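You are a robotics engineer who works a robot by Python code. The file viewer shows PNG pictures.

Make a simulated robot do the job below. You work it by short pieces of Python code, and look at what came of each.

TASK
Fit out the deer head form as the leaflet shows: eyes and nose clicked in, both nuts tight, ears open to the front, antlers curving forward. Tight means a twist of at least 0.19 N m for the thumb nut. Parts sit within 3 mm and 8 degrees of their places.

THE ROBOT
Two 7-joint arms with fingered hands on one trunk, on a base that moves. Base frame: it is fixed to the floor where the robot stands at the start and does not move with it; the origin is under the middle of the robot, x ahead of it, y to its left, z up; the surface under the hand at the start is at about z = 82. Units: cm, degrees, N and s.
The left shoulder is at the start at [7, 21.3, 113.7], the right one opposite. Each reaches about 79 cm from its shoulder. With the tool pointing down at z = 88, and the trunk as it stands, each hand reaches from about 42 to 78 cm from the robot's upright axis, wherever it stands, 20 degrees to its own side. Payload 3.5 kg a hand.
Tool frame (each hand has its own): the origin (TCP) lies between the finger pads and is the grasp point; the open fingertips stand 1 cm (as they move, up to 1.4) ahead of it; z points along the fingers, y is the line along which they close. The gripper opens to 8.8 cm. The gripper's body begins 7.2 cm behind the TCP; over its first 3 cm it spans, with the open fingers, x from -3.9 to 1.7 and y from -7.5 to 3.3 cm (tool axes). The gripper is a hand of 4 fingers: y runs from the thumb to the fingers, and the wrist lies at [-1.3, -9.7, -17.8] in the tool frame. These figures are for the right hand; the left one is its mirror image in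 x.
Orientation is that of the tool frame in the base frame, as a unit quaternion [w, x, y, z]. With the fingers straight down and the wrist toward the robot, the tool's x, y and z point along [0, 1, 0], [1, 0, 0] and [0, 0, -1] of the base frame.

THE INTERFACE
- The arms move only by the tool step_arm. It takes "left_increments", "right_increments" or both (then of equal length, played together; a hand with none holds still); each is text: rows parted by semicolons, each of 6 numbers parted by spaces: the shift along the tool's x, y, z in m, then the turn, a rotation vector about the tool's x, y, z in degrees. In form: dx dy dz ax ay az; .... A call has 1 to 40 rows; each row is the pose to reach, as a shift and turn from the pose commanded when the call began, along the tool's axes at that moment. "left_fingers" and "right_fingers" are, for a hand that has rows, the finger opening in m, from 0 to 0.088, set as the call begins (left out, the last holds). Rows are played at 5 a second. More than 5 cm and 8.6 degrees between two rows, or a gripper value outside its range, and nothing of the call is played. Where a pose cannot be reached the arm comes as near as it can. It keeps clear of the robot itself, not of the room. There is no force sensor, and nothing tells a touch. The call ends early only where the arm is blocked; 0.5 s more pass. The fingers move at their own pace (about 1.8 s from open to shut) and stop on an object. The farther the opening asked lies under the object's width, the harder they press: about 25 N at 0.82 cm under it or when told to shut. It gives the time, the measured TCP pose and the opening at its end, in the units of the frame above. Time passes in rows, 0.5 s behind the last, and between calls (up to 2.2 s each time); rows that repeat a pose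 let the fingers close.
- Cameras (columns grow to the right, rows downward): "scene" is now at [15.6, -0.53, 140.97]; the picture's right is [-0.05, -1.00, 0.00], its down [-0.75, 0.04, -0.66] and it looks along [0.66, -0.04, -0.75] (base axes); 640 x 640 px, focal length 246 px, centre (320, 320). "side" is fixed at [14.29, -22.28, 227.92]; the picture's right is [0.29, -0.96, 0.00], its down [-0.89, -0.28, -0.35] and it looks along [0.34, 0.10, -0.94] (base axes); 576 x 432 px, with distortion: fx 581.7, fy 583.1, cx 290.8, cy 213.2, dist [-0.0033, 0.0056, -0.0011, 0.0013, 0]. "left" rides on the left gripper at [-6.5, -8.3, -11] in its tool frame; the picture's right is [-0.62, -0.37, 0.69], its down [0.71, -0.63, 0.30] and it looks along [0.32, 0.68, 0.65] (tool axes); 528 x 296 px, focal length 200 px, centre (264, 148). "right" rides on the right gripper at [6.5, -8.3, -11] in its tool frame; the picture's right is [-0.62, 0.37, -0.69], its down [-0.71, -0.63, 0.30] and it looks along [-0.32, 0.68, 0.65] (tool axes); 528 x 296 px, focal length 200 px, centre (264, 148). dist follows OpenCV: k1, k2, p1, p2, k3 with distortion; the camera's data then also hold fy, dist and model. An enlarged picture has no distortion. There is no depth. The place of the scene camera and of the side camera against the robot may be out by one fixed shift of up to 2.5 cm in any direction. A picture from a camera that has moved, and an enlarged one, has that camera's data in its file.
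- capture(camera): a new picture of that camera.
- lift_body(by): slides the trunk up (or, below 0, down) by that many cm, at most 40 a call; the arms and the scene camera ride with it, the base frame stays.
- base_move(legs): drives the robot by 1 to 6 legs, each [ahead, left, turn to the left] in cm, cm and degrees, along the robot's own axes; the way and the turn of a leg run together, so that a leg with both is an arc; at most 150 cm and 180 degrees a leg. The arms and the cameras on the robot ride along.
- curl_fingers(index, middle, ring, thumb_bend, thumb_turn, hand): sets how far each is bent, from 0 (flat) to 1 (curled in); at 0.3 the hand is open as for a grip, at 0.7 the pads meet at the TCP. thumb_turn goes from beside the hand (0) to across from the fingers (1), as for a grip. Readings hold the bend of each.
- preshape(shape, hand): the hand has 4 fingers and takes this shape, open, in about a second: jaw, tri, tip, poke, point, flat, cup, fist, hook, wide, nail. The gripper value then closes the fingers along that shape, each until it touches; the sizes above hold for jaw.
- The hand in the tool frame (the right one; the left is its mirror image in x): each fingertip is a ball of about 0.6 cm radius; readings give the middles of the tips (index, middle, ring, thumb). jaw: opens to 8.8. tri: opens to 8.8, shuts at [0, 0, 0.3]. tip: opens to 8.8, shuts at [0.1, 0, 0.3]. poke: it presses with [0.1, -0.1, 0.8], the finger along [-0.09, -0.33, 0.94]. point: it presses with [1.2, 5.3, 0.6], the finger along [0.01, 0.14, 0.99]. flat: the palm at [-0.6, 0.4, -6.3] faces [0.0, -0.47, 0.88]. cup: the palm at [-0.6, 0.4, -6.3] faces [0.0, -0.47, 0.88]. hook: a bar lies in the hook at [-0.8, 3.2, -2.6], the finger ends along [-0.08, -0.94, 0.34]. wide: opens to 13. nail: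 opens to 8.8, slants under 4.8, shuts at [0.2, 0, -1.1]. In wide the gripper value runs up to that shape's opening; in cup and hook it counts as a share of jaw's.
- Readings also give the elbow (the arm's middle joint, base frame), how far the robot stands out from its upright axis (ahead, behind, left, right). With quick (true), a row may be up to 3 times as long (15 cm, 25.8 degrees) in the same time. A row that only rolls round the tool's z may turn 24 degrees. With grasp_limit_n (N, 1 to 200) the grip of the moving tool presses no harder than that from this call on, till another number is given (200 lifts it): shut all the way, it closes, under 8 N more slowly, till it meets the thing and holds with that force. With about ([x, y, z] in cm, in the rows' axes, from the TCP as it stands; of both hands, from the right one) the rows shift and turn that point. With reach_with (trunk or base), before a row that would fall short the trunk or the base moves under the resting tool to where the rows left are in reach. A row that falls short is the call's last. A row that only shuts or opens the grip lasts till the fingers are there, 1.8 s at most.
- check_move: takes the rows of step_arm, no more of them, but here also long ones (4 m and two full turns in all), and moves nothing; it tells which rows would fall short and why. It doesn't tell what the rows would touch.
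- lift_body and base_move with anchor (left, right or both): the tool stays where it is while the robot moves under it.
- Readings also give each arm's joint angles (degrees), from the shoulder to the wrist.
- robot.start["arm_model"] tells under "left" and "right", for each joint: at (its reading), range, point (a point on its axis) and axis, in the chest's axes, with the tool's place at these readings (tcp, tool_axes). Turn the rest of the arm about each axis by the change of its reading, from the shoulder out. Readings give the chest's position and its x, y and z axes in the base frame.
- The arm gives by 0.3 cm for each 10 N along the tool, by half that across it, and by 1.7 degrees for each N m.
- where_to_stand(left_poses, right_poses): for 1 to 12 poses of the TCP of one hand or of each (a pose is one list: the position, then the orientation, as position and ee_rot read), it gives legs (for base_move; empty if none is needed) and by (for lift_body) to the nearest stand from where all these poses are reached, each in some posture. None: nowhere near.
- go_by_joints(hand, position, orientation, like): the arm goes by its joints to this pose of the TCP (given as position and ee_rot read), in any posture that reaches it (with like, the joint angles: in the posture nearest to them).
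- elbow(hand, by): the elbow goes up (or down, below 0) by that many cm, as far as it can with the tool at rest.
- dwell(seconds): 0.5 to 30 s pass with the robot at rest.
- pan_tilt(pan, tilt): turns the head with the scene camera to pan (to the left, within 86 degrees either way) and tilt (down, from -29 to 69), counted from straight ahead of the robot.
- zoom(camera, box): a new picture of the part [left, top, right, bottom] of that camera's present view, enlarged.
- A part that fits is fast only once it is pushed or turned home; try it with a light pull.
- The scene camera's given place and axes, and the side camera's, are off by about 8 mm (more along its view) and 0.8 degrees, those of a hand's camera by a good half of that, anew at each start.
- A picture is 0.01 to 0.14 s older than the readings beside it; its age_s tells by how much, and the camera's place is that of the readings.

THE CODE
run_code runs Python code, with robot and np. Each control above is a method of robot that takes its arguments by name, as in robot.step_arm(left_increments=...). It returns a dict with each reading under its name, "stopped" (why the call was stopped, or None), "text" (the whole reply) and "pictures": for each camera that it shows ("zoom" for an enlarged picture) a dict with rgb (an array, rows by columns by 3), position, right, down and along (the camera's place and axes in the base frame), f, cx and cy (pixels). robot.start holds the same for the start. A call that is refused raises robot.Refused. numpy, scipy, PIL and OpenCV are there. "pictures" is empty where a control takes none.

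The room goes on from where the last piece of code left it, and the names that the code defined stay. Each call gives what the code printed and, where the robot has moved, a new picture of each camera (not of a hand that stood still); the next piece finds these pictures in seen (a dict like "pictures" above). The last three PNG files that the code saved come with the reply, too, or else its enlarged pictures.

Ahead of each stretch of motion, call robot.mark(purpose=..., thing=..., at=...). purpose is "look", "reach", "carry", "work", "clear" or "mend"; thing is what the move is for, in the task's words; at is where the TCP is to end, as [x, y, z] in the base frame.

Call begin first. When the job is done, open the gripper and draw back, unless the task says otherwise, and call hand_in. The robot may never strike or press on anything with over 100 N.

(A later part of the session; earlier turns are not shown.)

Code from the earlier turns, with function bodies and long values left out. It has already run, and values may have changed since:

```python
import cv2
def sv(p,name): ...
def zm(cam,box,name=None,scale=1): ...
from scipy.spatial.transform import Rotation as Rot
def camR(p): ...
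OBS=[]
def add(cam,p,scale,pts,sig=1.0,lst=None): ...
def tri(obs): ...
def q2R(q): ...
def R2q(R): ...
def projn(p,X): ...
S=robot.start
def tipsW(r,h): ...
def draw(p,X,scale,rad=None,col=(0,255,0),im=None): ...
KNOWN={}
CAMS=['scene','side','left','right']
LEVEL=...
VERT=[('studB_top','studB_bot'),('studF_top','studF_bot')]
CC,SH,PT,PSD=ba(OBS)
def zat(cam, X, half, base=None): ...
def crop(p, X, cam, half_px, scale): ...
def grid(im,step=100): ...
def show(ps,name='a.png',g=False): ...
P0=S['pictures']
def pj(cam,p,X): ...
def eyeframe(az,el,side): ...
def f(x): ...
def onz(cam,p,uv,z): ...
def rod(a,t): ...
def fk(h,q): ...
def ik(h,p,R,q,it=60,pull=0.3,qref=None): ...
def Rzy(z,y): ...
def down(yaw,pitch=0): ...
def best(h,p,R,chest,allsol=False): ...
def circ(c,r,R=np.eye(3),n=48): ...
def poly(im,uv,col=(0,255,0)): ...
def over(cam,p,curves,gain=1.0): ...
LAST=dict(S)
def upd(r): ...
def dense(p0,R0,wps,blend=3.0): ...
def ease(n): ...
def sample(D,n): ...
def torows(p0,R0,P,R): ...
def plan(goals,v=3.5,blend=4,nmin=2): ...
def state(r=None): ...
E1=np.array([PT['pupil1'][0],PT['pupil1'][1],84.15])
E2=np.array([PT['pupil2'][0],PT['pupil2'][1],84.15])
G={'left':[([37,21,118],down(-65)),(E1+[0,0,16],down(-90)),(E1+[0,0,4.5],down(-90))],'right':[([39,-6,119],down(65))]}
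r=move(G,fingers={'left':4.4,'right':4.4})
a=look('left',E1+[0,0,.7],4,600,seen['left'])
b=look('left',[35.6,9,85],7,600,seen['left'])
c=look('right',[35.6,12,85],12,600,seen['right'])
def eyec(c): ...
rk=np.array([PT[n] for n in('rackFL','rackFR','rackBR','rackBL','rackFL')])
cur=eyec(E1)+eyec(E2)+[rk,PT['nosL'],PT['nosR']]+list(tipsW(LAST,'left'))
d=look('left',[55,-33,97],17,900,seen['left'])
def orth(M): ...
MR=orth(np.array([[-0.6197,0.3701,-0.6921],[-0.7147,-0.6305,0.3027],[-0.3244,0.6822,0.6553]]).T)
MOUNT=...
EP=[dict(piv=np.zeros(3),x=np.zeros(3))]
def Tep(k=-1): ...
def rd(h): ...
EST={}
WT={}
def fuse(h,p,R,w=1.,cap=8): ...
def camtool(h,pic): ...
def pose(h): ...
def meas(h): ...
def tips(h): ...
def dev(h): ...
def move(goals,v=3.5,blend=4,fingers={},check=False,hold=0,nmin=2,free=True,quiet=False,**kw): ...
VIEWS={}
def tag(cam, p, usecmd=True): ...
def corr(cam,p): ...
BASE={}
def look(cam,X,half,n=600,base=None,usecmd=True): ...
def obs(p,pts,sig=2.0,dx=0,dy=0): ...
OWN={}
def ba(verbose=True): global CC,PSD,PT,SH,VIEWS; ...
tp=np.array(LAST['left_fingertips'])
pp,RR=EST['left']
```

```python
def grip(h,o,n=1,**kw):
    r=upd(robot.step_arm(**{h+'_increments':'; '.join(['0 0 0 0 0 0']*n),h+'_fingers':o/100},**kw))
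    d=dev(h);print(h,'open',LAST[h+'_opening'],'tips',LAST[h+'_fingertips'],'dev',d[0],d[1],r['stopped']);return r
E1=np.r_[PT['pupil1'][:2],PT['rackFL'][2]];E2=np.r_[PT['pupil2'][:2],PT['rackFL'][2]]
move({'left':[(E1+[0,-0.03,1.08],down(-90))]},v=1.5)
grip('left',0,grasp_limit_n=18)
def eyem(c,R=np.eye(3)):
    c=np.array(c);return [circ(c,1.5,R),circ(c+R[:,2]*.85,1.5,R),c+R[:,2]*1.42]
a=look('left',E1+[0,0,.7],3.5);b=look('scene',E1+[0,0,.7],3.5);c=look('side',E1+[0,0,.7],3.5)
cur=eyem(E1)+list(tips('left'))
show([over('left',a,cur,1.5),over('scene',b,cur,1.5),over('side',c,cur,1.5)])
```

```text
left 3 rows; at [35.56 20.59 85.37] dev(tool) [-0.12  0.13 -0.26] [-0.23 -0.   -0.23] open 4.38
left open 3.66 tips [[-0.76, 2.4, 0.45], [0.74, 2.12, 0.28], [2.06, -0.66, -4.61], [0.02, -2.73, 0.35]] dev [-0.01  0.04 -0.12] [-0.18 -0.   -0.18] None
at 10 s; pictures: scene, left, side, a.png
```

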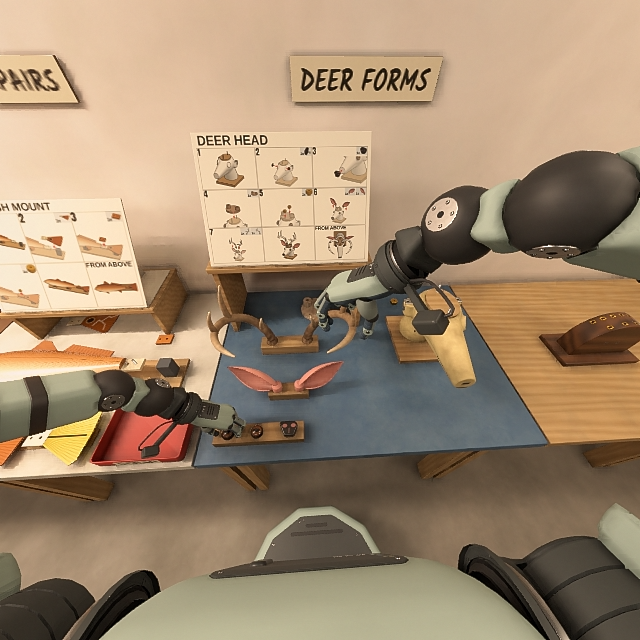

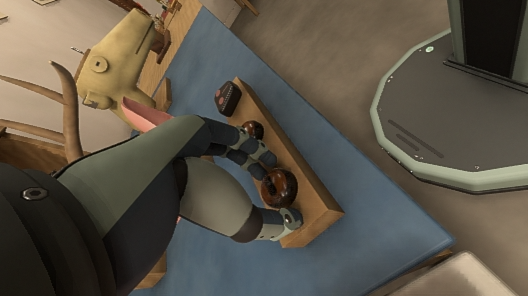

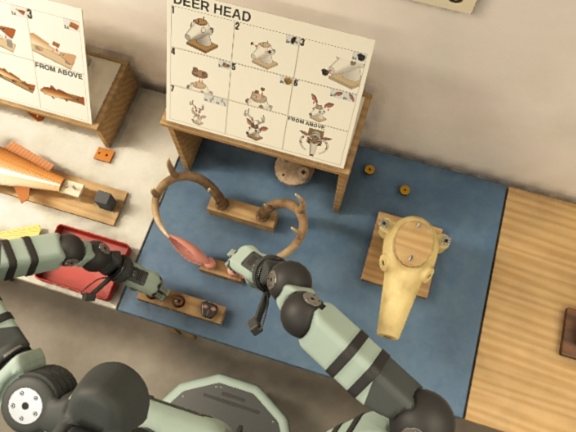

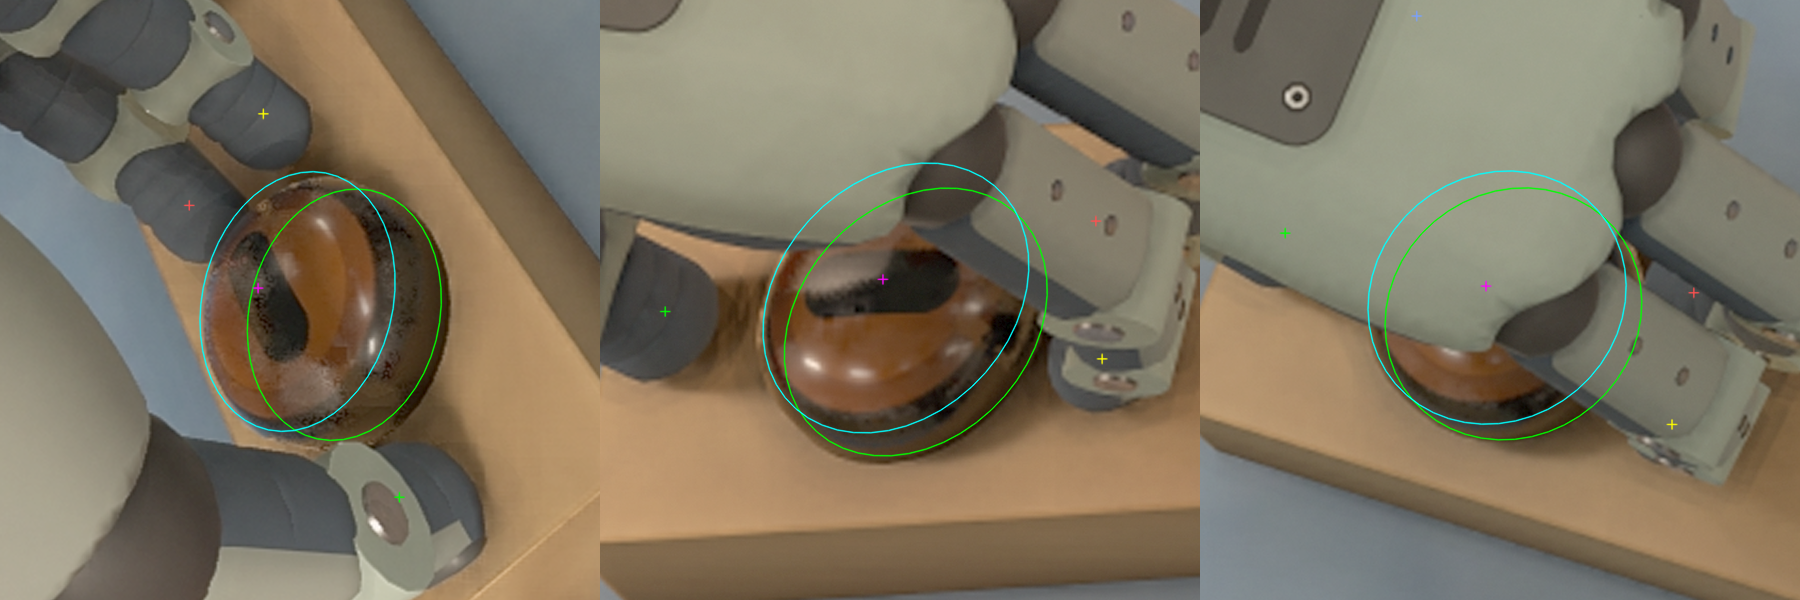

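```python
EST['left']=(E1+[0,-0.03,1.08],down(-90))
move({'left':[(E1+[0,-0.03,1.30],down(-90))]},v=1,nmin=1,hold=2,free=False,fingers={'left':0})
print(LAST['left_fingertips'],LAST['left_bend'],LAST['time'])
a=look('left',E1+[0,0,.7],3.5);b=look('scene',E1+[0,0,.7],3.5)
cur=eyem(E1)+list(tips('left'))
show([over('left',a,cur,1.5),over('scene',b,cur,1.5)])
```

```text
left 1 rows; at [35.56 20.59 85.59] dev(tool) [ 0.17  0.11 -0.13] [-0.11 -0.11 -0.23] open 2.21
[[-0.82, 1.67, 0.36], [0.71, 1.64, 0.26], [2.07, -0.61, -4.84], [-0.04, -2.03, 0.19]] [0.6, 0.61, 0.97, 0.57, 1.0] 11.3
at 11 s; pictures: scene, left, side, a.png
```

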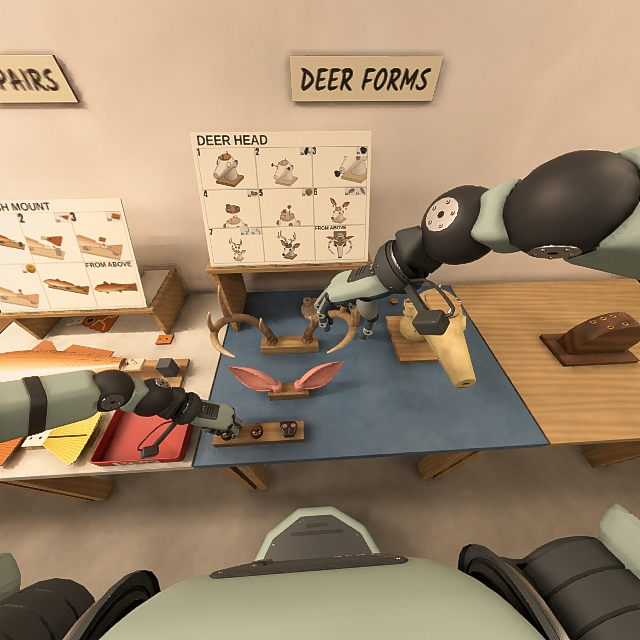

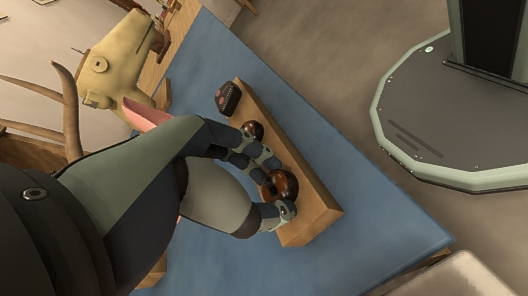

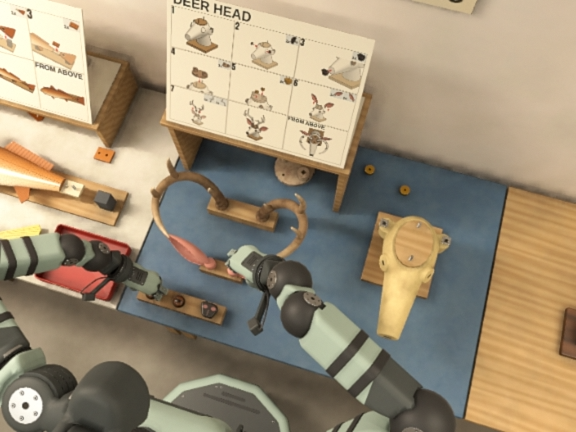

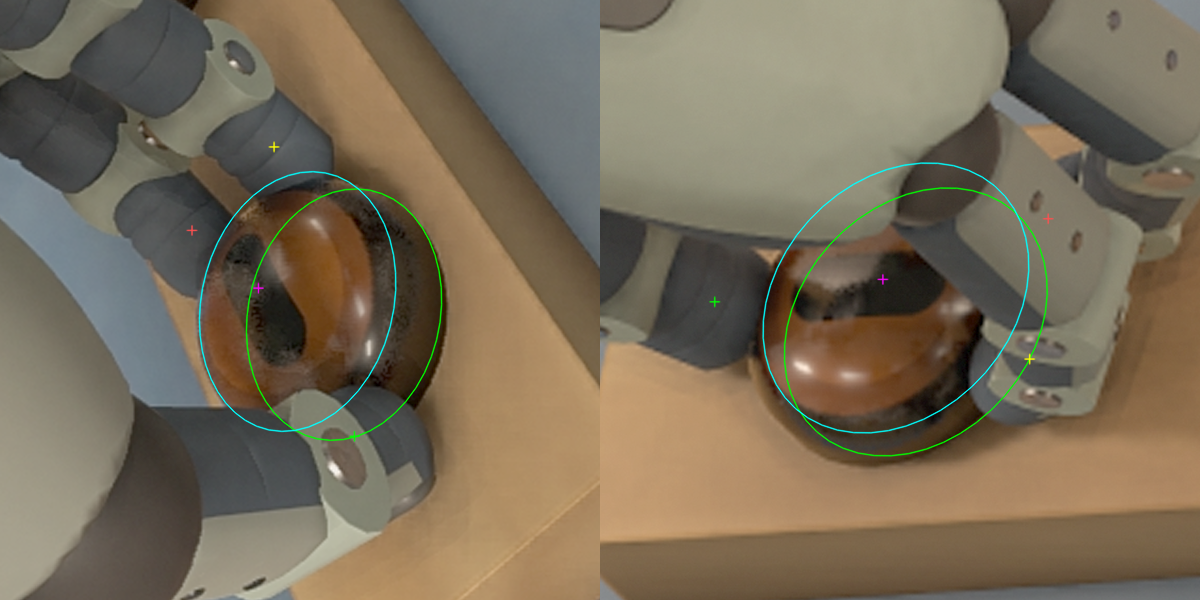

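```python
robot.mark(purpose='carry',thing='eye',at=[55,-30.4,100.1])
move({'left':[(E1+[0,-0.03,2.2],down(-90))]},v=0.5,free=False)
print(LAST['left_fingertips'],LAST['left_bend'],LAST['time'])
c0=E1+[0,0,.9]
a=look('left',c0+[0,0,.7],3.5);b=look('scene',c0+[0,0,.7],3.5)
cur=eyem(c0)+list(tips('left'))
show([over('left',a,cur,1.5),over('scene',b,cur,1.5)])
```

```text
left 2 rows; at [35.56 20.59 86.49] dev(tool) [-0.05  0.14  0.06] [-0.11 -0.11 -0.23] open 1.87
[[-0.97, 1.51, 0.38], [0.78, 1.49, 0.29], [2.1, -0.62, -5.37], [0.1, -1.83, 0.22]] [0.62, 0.62, 1.0, 0.6, 1.0] 12.0
at 12 s; pictures: scene, left, side, a.png
```

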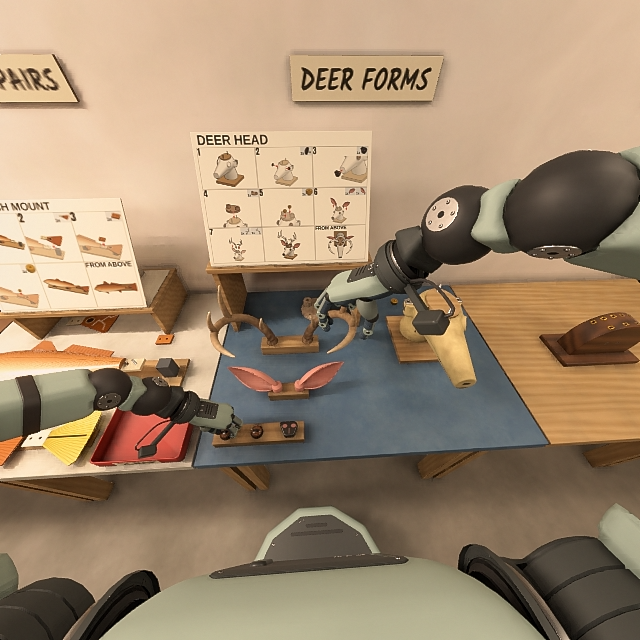

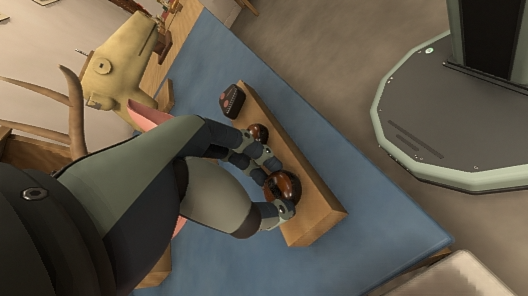

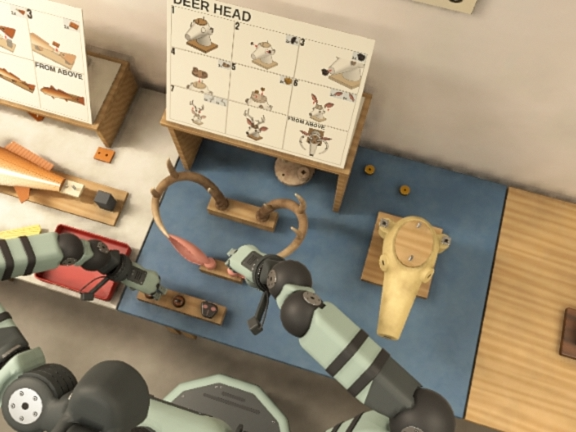

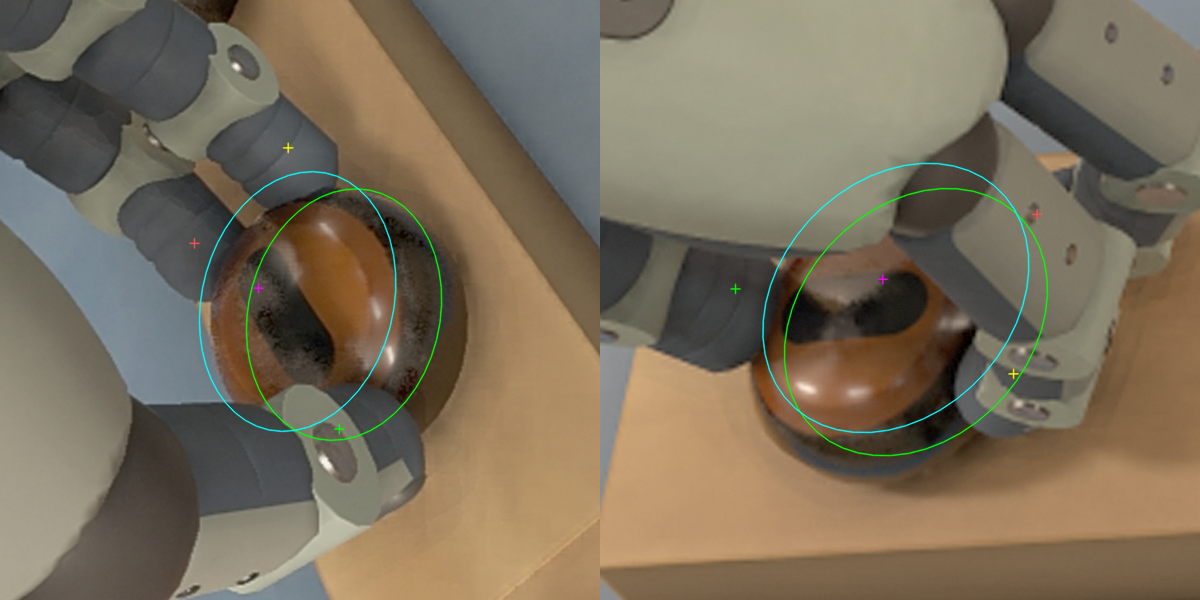

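```python
r=robot.capture(camera='left');print(r['text'])
a=look('left',c0+[0,0,.3],3.2,800);b=look('scene',c0+[0,0,.3],3.2,800)
show([over('left',a,[],2),over('scene',b,[],2)])
c=look('left',E2+[0,0,.7],2.6,700);d=look('right',E2+[0,0,.7],2.6,700)
show([over('left',c,eyem(E2),2),over('right',d,eyem(E2),2)],'b.png')
```

```text
taken
at 12 s; pictures: a.png, b.png
```

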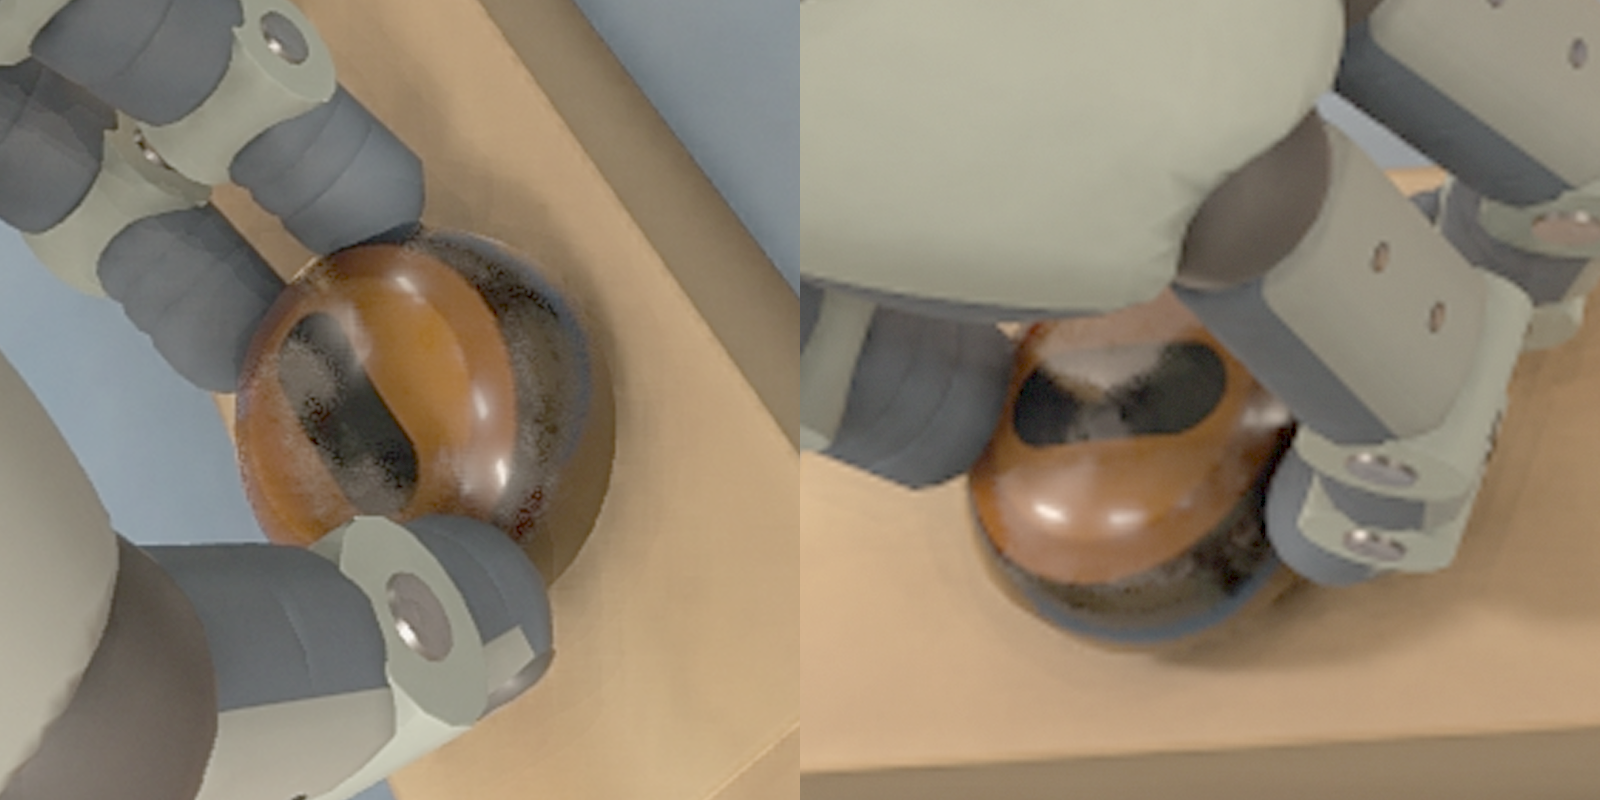

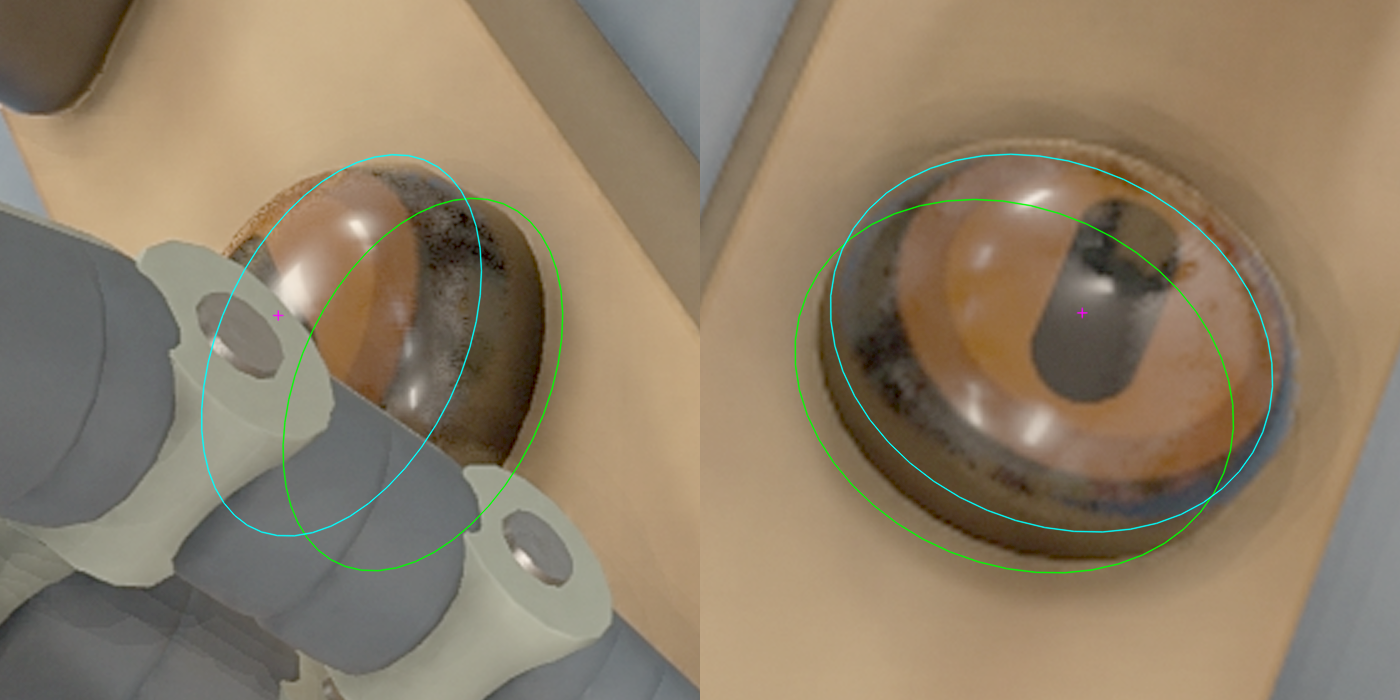

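```python
robot.mark(purpose='mend',thing='eye',at=[35.5,20.5,85.4])
move({'left':[(E1+[0,-0.05,1.6],down(-90))]},v=0.5,free=False)
move({'left':[(E1+[0,-0.08,1.6],down(-90))]},nmin=1,hold=2,fingers={'left':3.5},free=False)
print(LAST['left_fingertips'])
move({'left':[(E1+[0,-0.12,1.10],down(-90))]},v=0.3,free=False)
print(LAST['left_fingertips'],LAST['left_bend'],LAST['time'])
a=look('left',E1+[0,0,.7],3.5);b=look('scene',E1+[0,0,.7],3.5)
cur=eyem(E1)+list(tips('left'))
show([over('left',a,cur,1.5),over('scene',b,cur,1.5)])
```

```text
left 2 rows; at [35.56 20.57 85.89] dev(tool) [-0.03  0.11 -0.13] [-0.23 -0.   -0.23] open 1.89
left 1 rows; at [35.56 20.54 85.89] dev(tool) [-0.15 -0.1   0.02] [-0.11 -0.11 -0.23] open 3.66
[[-0.73, 2.43, 0.32], [0.81, 2.39, 0.34], [2.11, -0.62, -4.69], [-0.01, -2.41, 0.24]]
left 2 rows; at [35.56 20.5  85.39] dev(tool) [-0.07 -0.13 -0.18] [-0.11 -0.11 -0.23] open 3.66
[[-0.73, 2.43, 0.32], [0.81, 2.39, 0.34], [2.07, -0.48, -4.57], [-0.01, -2.41, 0.24]] [0.54, 0.54, 0.95, 0.53, 1.0] 15.2
at 15 s; pictures: scene, left, side, a.png
```

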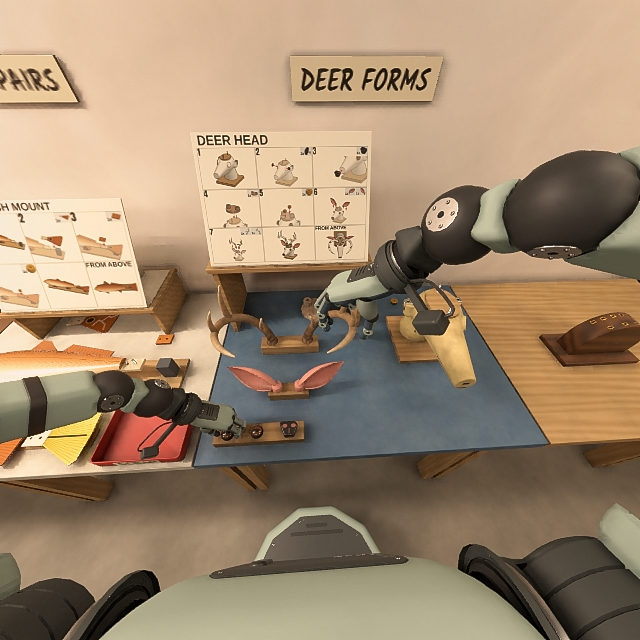

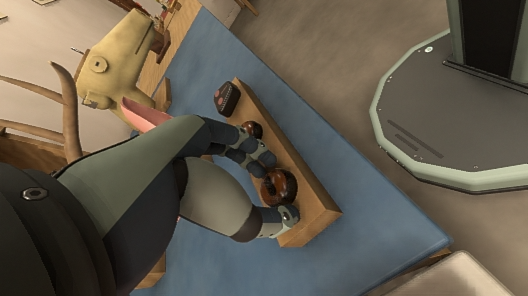

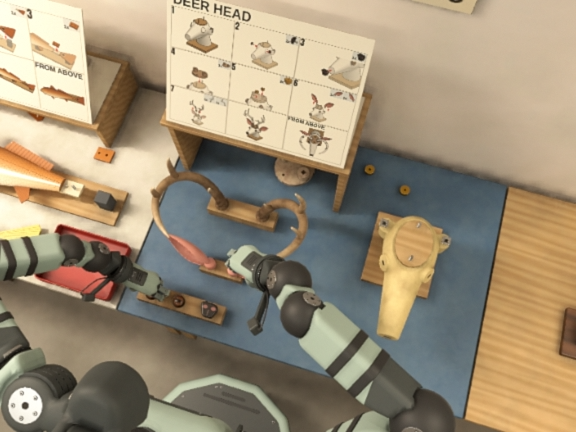

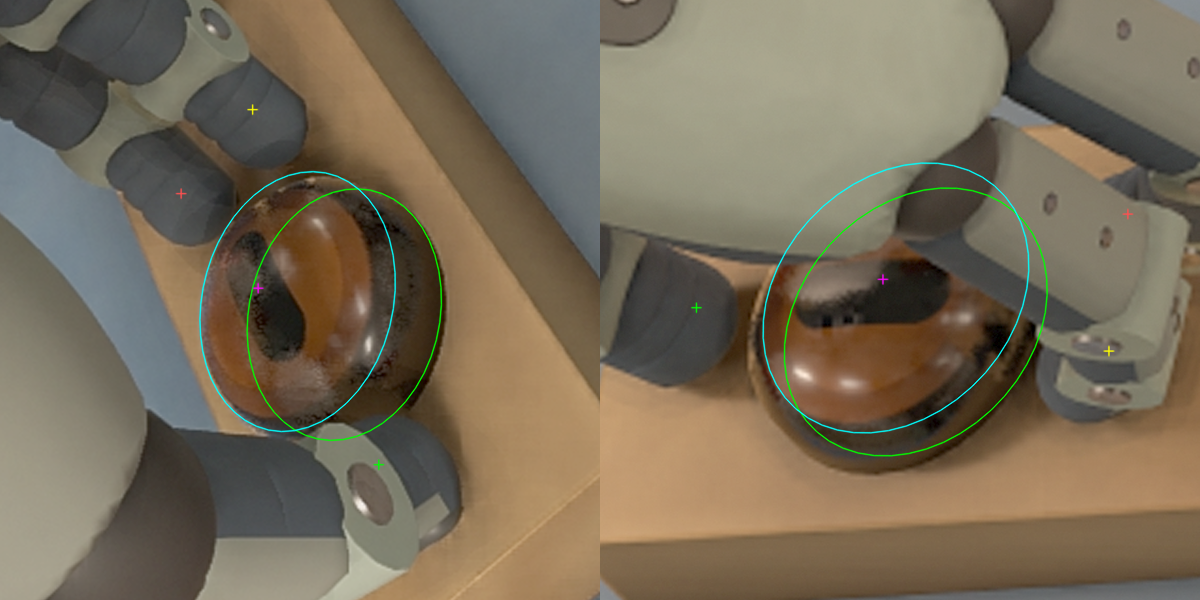

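```python
pre=look('left',E1+[0,0,.7],8)
grip('left',0,n=3,grasp_limit_n=10)
print(LAST['left_bend'],LAST['time'])
a=look('left',E1+[0,0,.7],3.5);b=look('scene',E1+[0,0,.7],3.5)
cur=eyem(E1)+list(tips('left'))
show([over('left',a,cur,1.5),over('scene',b,cur,1.5)])
```

```text
left open 2.66 tips [[-0.68, 1.78, 0.26], [0.68, 1.79, 0.36], [2.1, -0.53, -4.86], [-0.02, -1.99, 0.22]] dev [-0.07 -0.15 -0.19] [-0.11 -0.11 -0.23] None
[0.59, 0.6, 0.96, 0.57, 1.0] 16.3
at 16 s; pictures: scene, left, side, a.png
```

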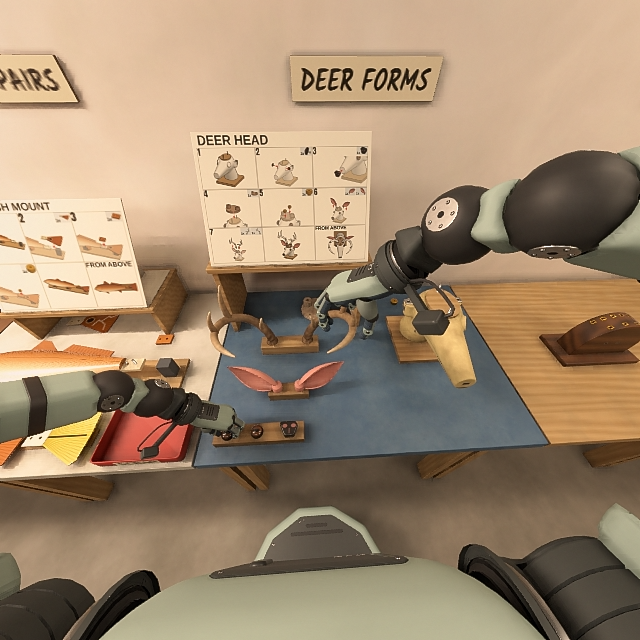

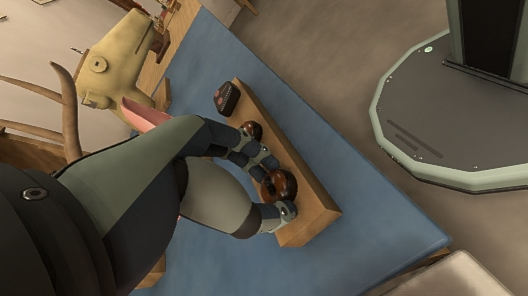

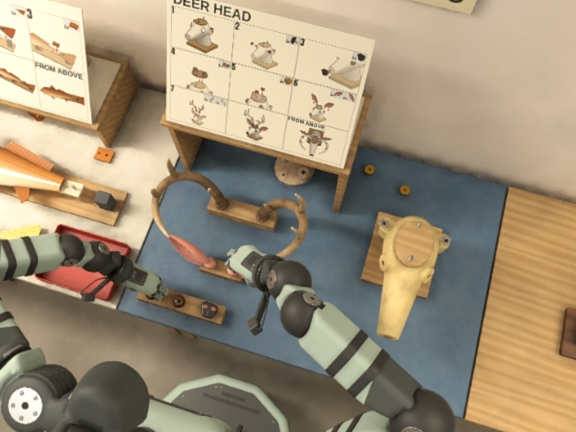

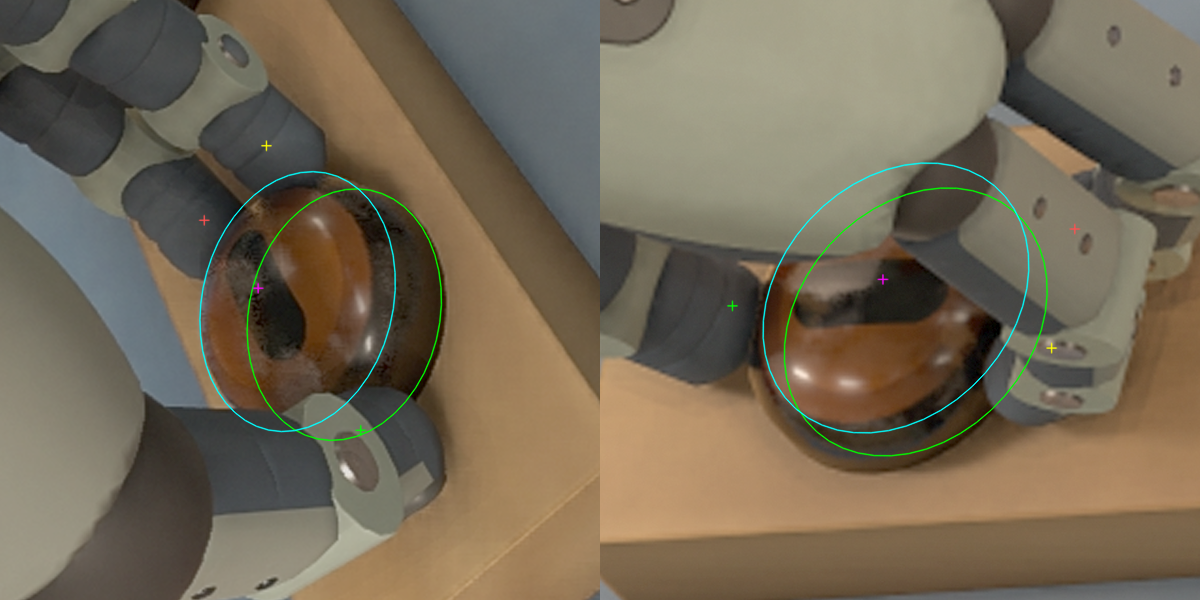

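```python
robot.mark(purpose='carry',thing='eye',at=[55,-30.4,100.1])
a0=a
move({'left':[(E1+[0,-0.12,2.0],down(-90))]},v=0.5,free=False)
print(LAST['left_fingertips'],LAST['left_bend'],LAST['time'])
c0=E1+[0,0,.9]
a=look('left',c0+[0,0,.7],3.5);b=look('scene',c0+[0,0,.7],3.5)
cur=eyem(c0)+list(tips('left'))
show([over('left',a,cur,1.5),over('scene',b,cur,1.5)])
```

```text
left 2 rows; at [35.56 20.5  86.29] dev(tool) [ 0.04  0.09 -0.27] [-0.11 -0.11 -0.23] open 2.2
[[-0.55, 1.25, 0.2], [0.72, 1.4, 0.34], [2.09, -0.5, -5.28], [-0.07, -1.28, 0.08]] [0.67, 0.63, 1.0, 0.6, 1.0] 17.2
at 17 s; pictures: scene, left, side, a.png
```

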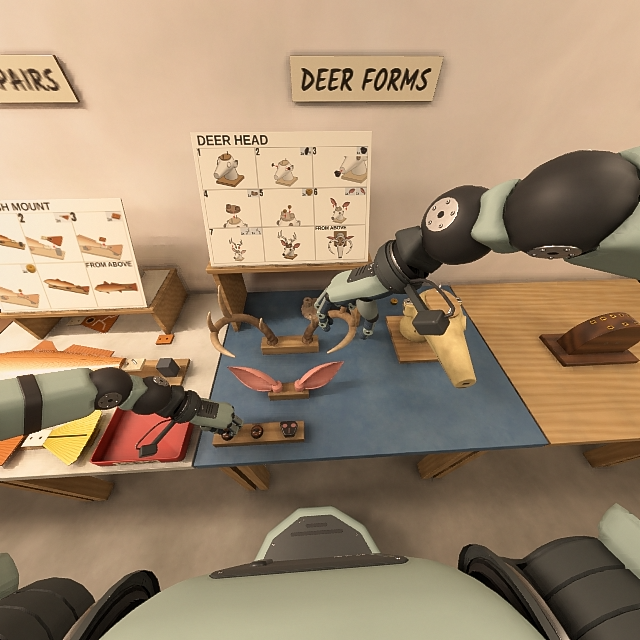

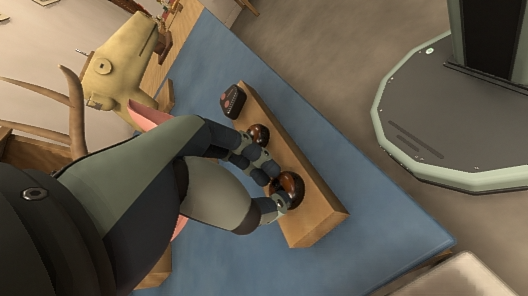

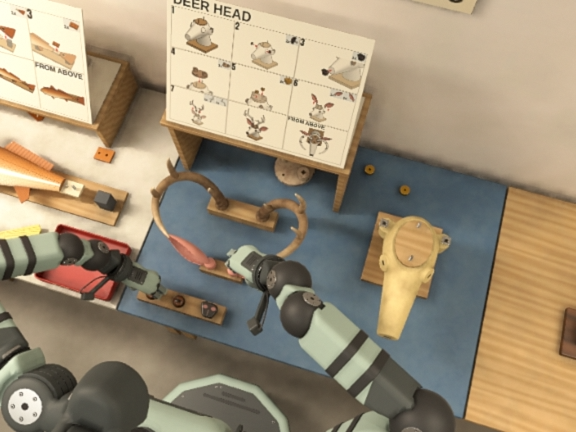

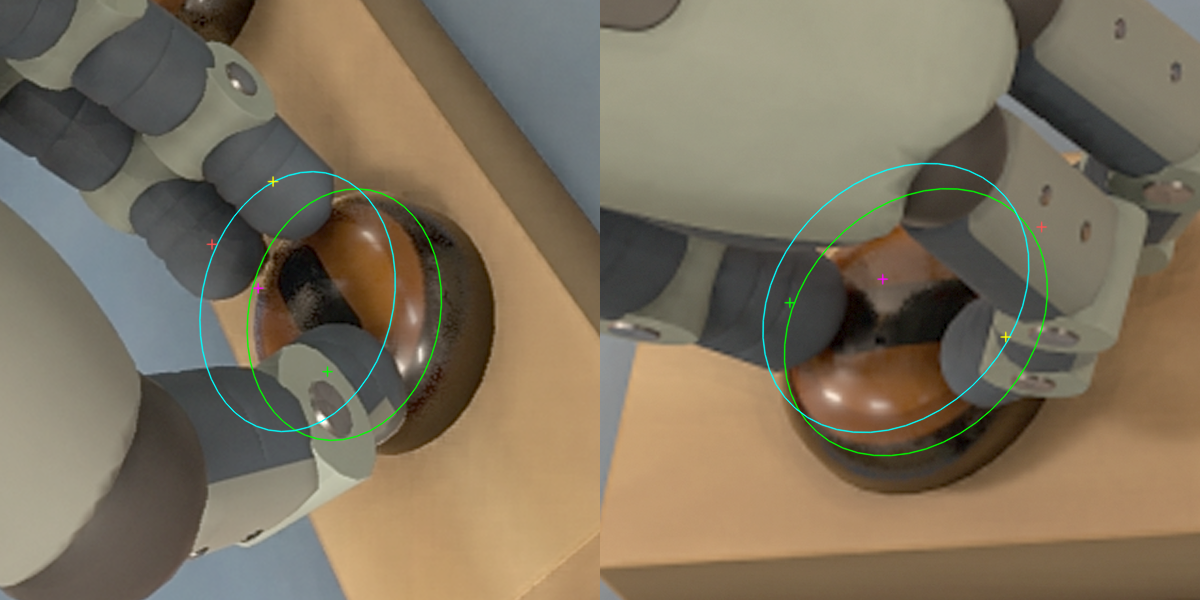

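```python
def match(A,B,m=0.3):
    # pixel shift of the middle of crop A within crop B
    ga=cv2.GaussianBlur(cv2.cvtColor(A['rgb'],cv2.COLOR_RGB2GRAY).astype(np.float32),(0,0),1.5);gb=cv2.GaussianBlur(cv2.cvtColor(B['rgb'],cv2.COLOR_RGB2GRAY).astype(np.float32),(0,0),1.5)
    n=ga.shape[0];k=int(n*m);res=cv2.matchTemplate(gb,ga[k:n-k,k:n-k],cv2.TM_CCOEFF_NORMED)
    _,mx,_,(x,y)=cv2.minMaxLoc(res);s=np.array([x,y],float)
    if 0<x<res.shape[1]-1 and 0<y<res.shape[0]-1:
        s+=[.5*(res[y,x-1]-res[y,x+1])/(res[y,x-1]-2*mx+res[y,x+1]),.5*(res[y-1,x]-res[y+1,x])/(res[y-1,x]-2*mx+res[y+1,x])]
    return s-k,mx
def snap(cam,pts,half=1.6): return [(np.array(X),look(cam,X,half,200)) for X in pts]
def shift(cam,ref,half=1.6):
    # where the camera really is against its assumed place, relative to the reference snapshot (world axes)
    A=[];b=[]
    for X,pa in ref:
        pb=look(cam,X,half,200);s,mx=match(pa,pb)
        J=np.array([(pj(cam,pb,X+0.01*e)[0]-pj(cam,pb,X)[0])/0.01 for e in np.eye(3)]).T
        if mx>0.8: A.append(J);b.append(s)
        print('   ',X,s,round(mx,2))
    A=np.vstack(A);b=np.concatenate(b);d=np.linalg.solve(A.T@A+25*np.eye(3),A.T@b);return -d
robot.mark(purpose='mend',thing='eye',at=[35.5,20.5,85.2])
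ref=snap('left',[PT['rackFL'],PT['rackFR'],PT['nosL'],PT['rackFL']-[0,0,2.4]])
grip('left',3.6,n=2)
move({'left':[(E1+[0,-0.08,0.6],down(-90))]},v=0.5,free=False)
print(LAST['left_fingertips'],LAST['left_bend'],LAST['time'])
print('shift',shift('left',ref))
a=look('left',E1+[0,0,.7],3.5);b=look('scene',E1+[0,0,.7],3.5);c=look('right',E1+[0,0,.7],3.5)
cur=eyem(E1)+list(tips('left'))
show([over('left',a,cur,1.5),over('scene',b,cur,1.5),over('right',c,cur,1.5)])
```

```text
left open 3.51 tips [[-0.68, 2.37, 0.3], [0.7, 2.36, 0.51], [2.05, -0.63, -4.56], [0.02, -2.5, 0.17]] dev [ 0.03  0.07 -0.06] [-0.11 -0.11 -0.23] None
left 4 rows; at [35.56 20.54 84.89] dev(tool) [-0.1   0.19 -0.77] [-0.11 -0.11  0.11] open 3.63
[[-0.65, 2.3, 0.34], [0.69, 2.31, 0.29], [2.05, -0.63, -4.56], [-0.05, -2.59, 0.17]] [0.54, 0.54, 0.95, 0.52, 1.0] 19.6
    [33.37 24.15 84.29] [21.53  9.17] 1.0
    [33.39  1.88 84.29] [27.91 23.35] 1.0
    [36.11  6.58 86.25] [29.63 20.1 ] 0.95
    [33.37 24.15 81.89] [19.95  8.31] 1.0
shift [-0.01 -0.1   0.55]
at 20 s; pictures: scene, left, side, a.png
```

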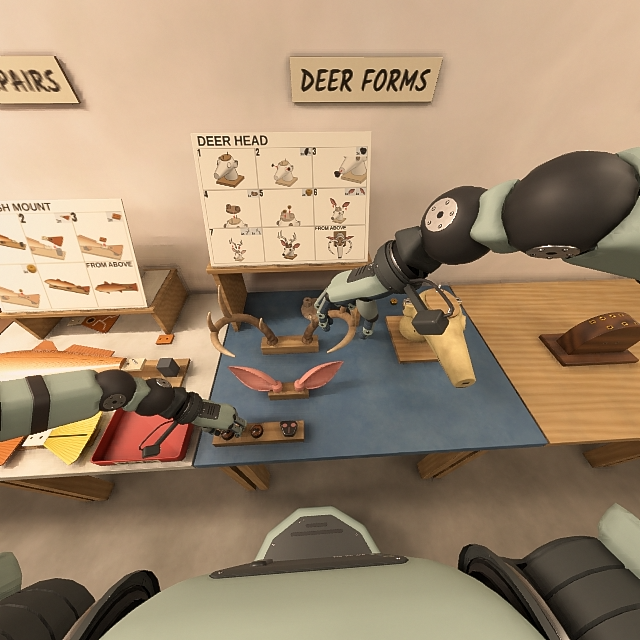

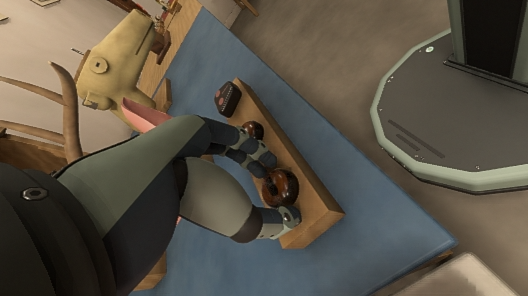

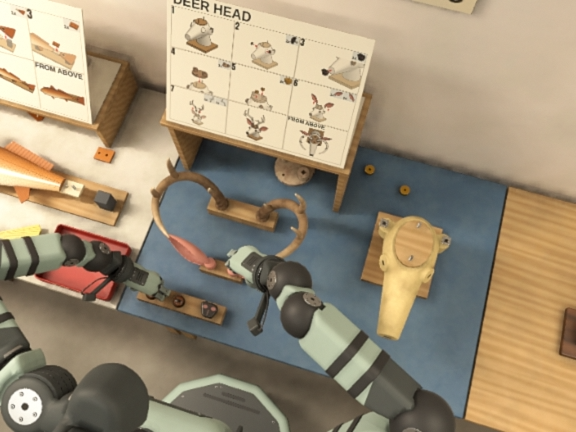

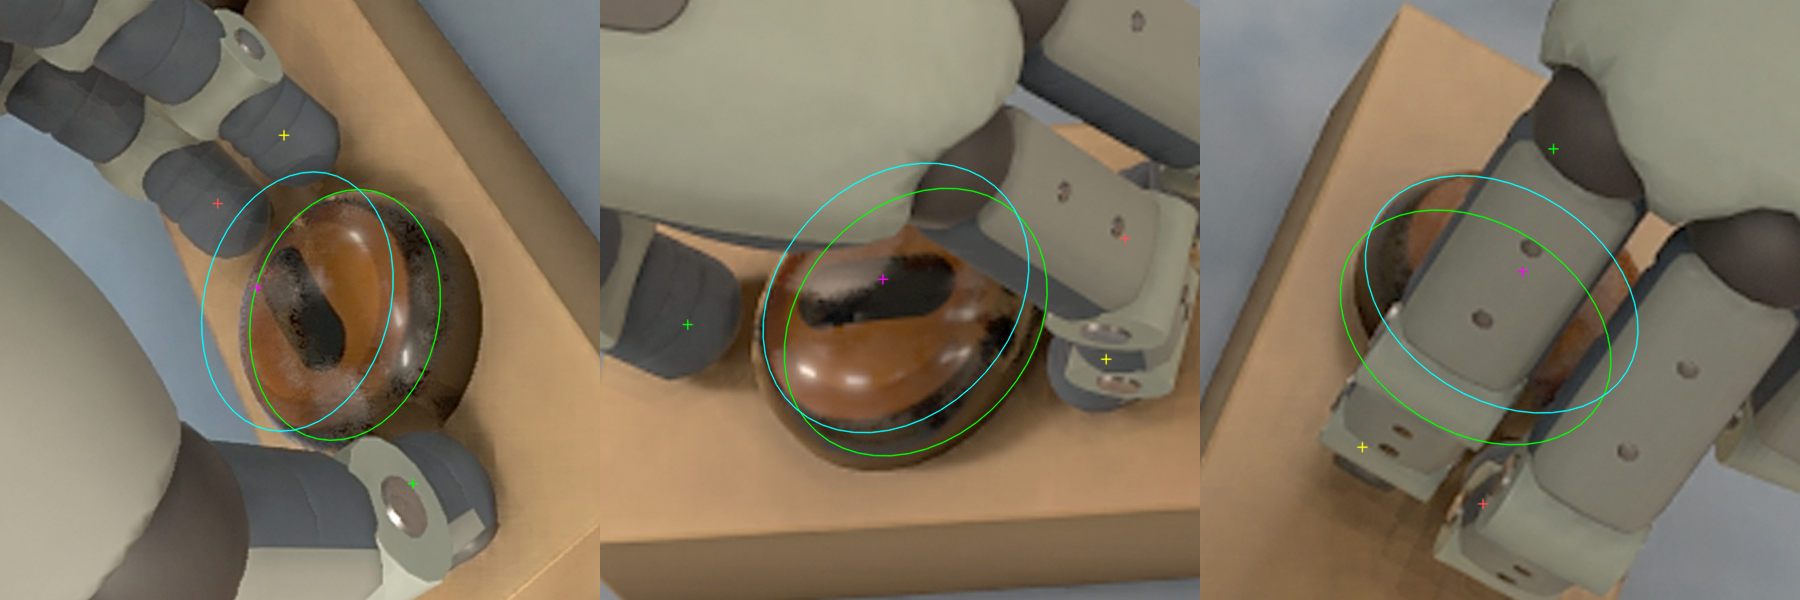

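```python
move({'left':[(E1+[0,-0.08,3.6],down(-90))]},v=1.5)
upd(robot.preshape(shape='nail',hand='left'));print(LAST['left_fingertips'],LAST['left_opening'])
move({'left':[(E1+[0,-0.05,2.6],down(-90))]},v=0.25,fingers={'left':4.1},hold=2)
print(LAST['left_fingertips'],LAST['left_bend'],LAST['time'])
a=look('left',E1+[0,0,2],4.5);b=look('scene',E1+[0,0,2],4.5);c=look('right',E1+[0,0,2],4.5)
cur=eyem(E1)+list(tips('left'))
show([over('left',a,cur,1.5),over('scene',b,cur,1.5),over('right',c,cur,1.5)])
```

```text
left 2 rows; at [35.56 20.54 87.89] dev(tool) [-0.06 -0.08 -0.15] [-0.11 -0.11 -0.11] open 3.6
[[-0.04, 4.86, 0.21], [0.67, -0.25, -3.48], [2.05, -0.63, -4.56], [-0.01, -5.01, 0.06]] 7.83
left 6 rows; at [35.56 20.57 86.89] dev(tool) [-0.05  0.12 -0.03] [-0.11 -0.11 -0.11] open 4.1
[[-0.11, 2.61, -1.09], [0.71, -0.27, -3.98], [2.05, -0.63, -4.56], [-0.07, -2.6, -1.16]] [0.59, 0.93, 0.95, 0.38, 1.0] 24.0
at 24 s; pictures: scene, left, side, a.png
```

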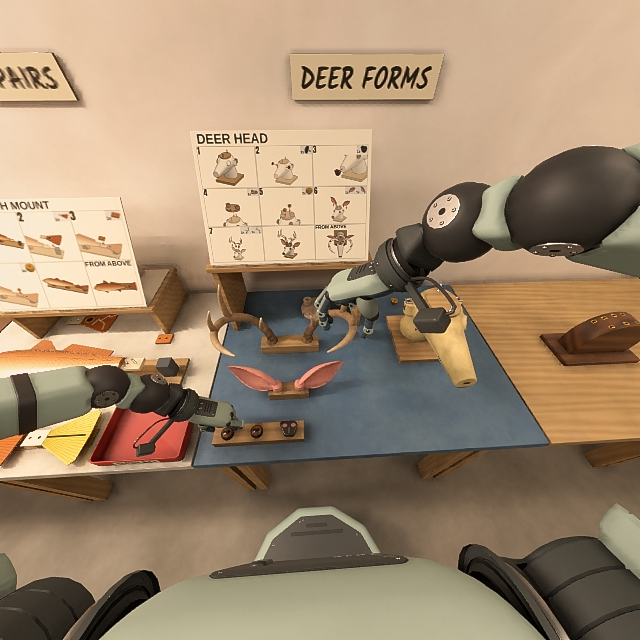

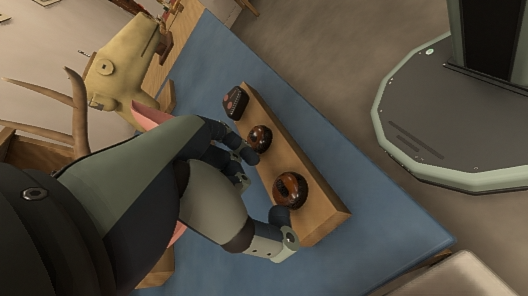

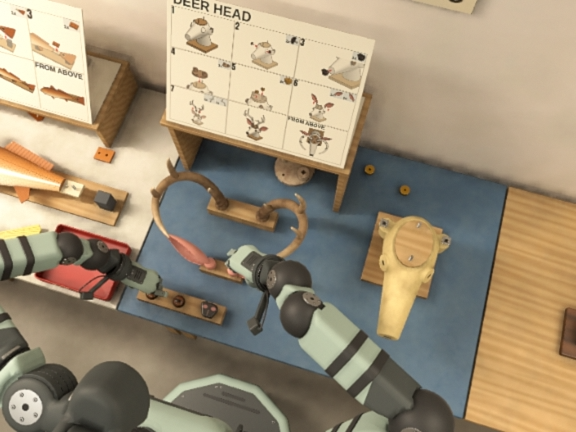

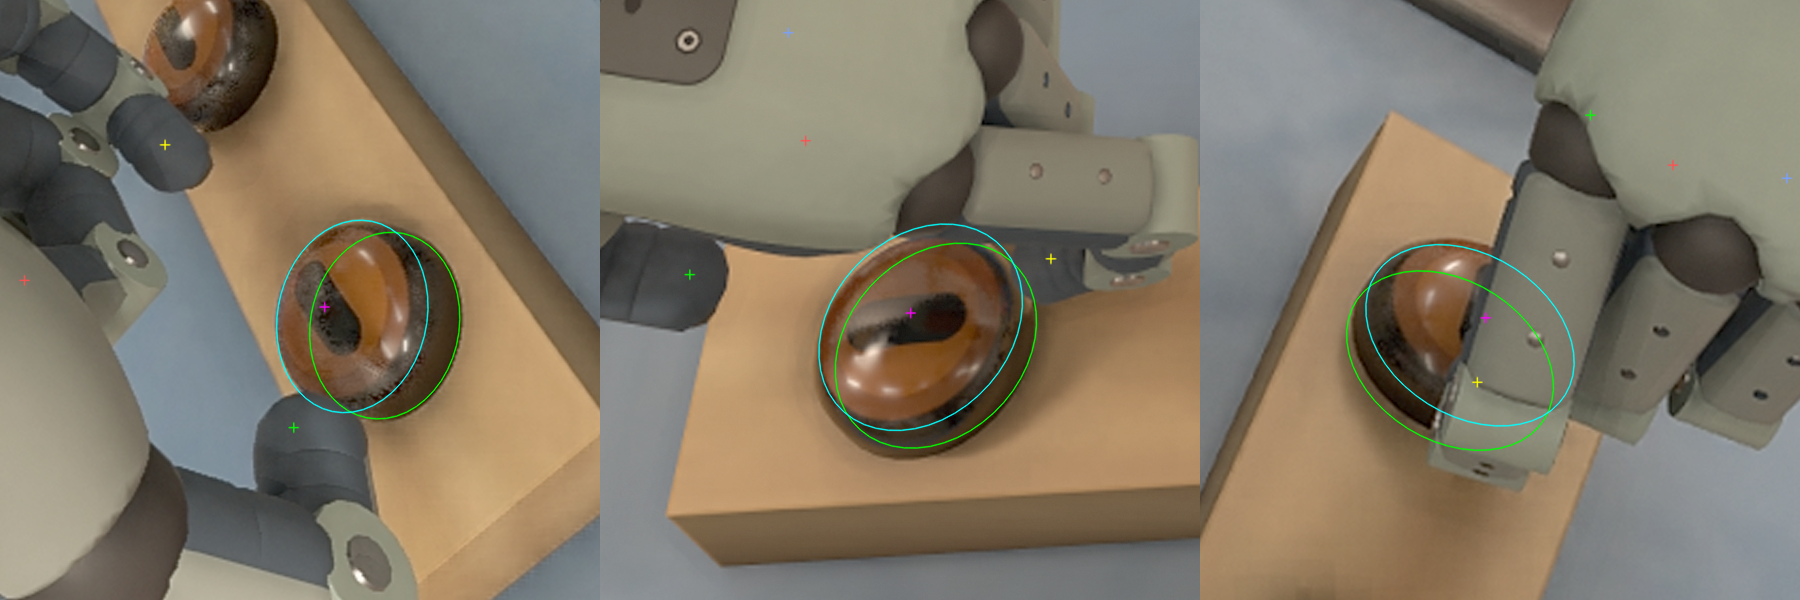

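```python
ref=snap('left',[PT['rackFL'],PT['rackFR'],PT['nosL'],PT['rackFL']-[0,0,2.4]])
move({'left':[(E1+[0.06,0.02,-0.5],down(-90))]},v=0.9,free=False)
print(LAST['left_fingertips'],LAST['left_bend'],LAST['time'])
print('shift',shift('left',ref))
a=look('left',E1+[0,0,.7],4);b=look('scene',E1+[0,0,.7],4);c=look('right',E1+[0,0,.7],4)
cur=eyem(E1)+list(tips('left'))
show([over('left',a,cur,1.5),over('scene',b,cur,1.5),over('right',c,cur,1.5)])
```

```text
left 5 rows; at [35.62 20.64 83.79] dev(tool) [-0.09 -0.12 -0.35] [-0.11  0.23 -0.11] open 4.1
[[-0.11, 2.61, -1.09], [0.71, -0.27, -3.98], [2.05, -0.63, -4.56], [-0.07, -2.6, -1.16]] [0.6, 0.93, 0.95, 0.38, 1.0] 25.4
    [33.37 24.15 84.29] [6.06 2.64] 0.97
    [33.39  1.88 84.29] [ 9.89 14.63] 0.98
    [36.11  6.58 86.25] [12.52 11.15] 0.77
    [33.37 24.15 81.89] [1.8  0.81] 0.99
shift [-0.09  0.07  0.3 ]
at 25 s; pictures: scene, left, side, a.png
```

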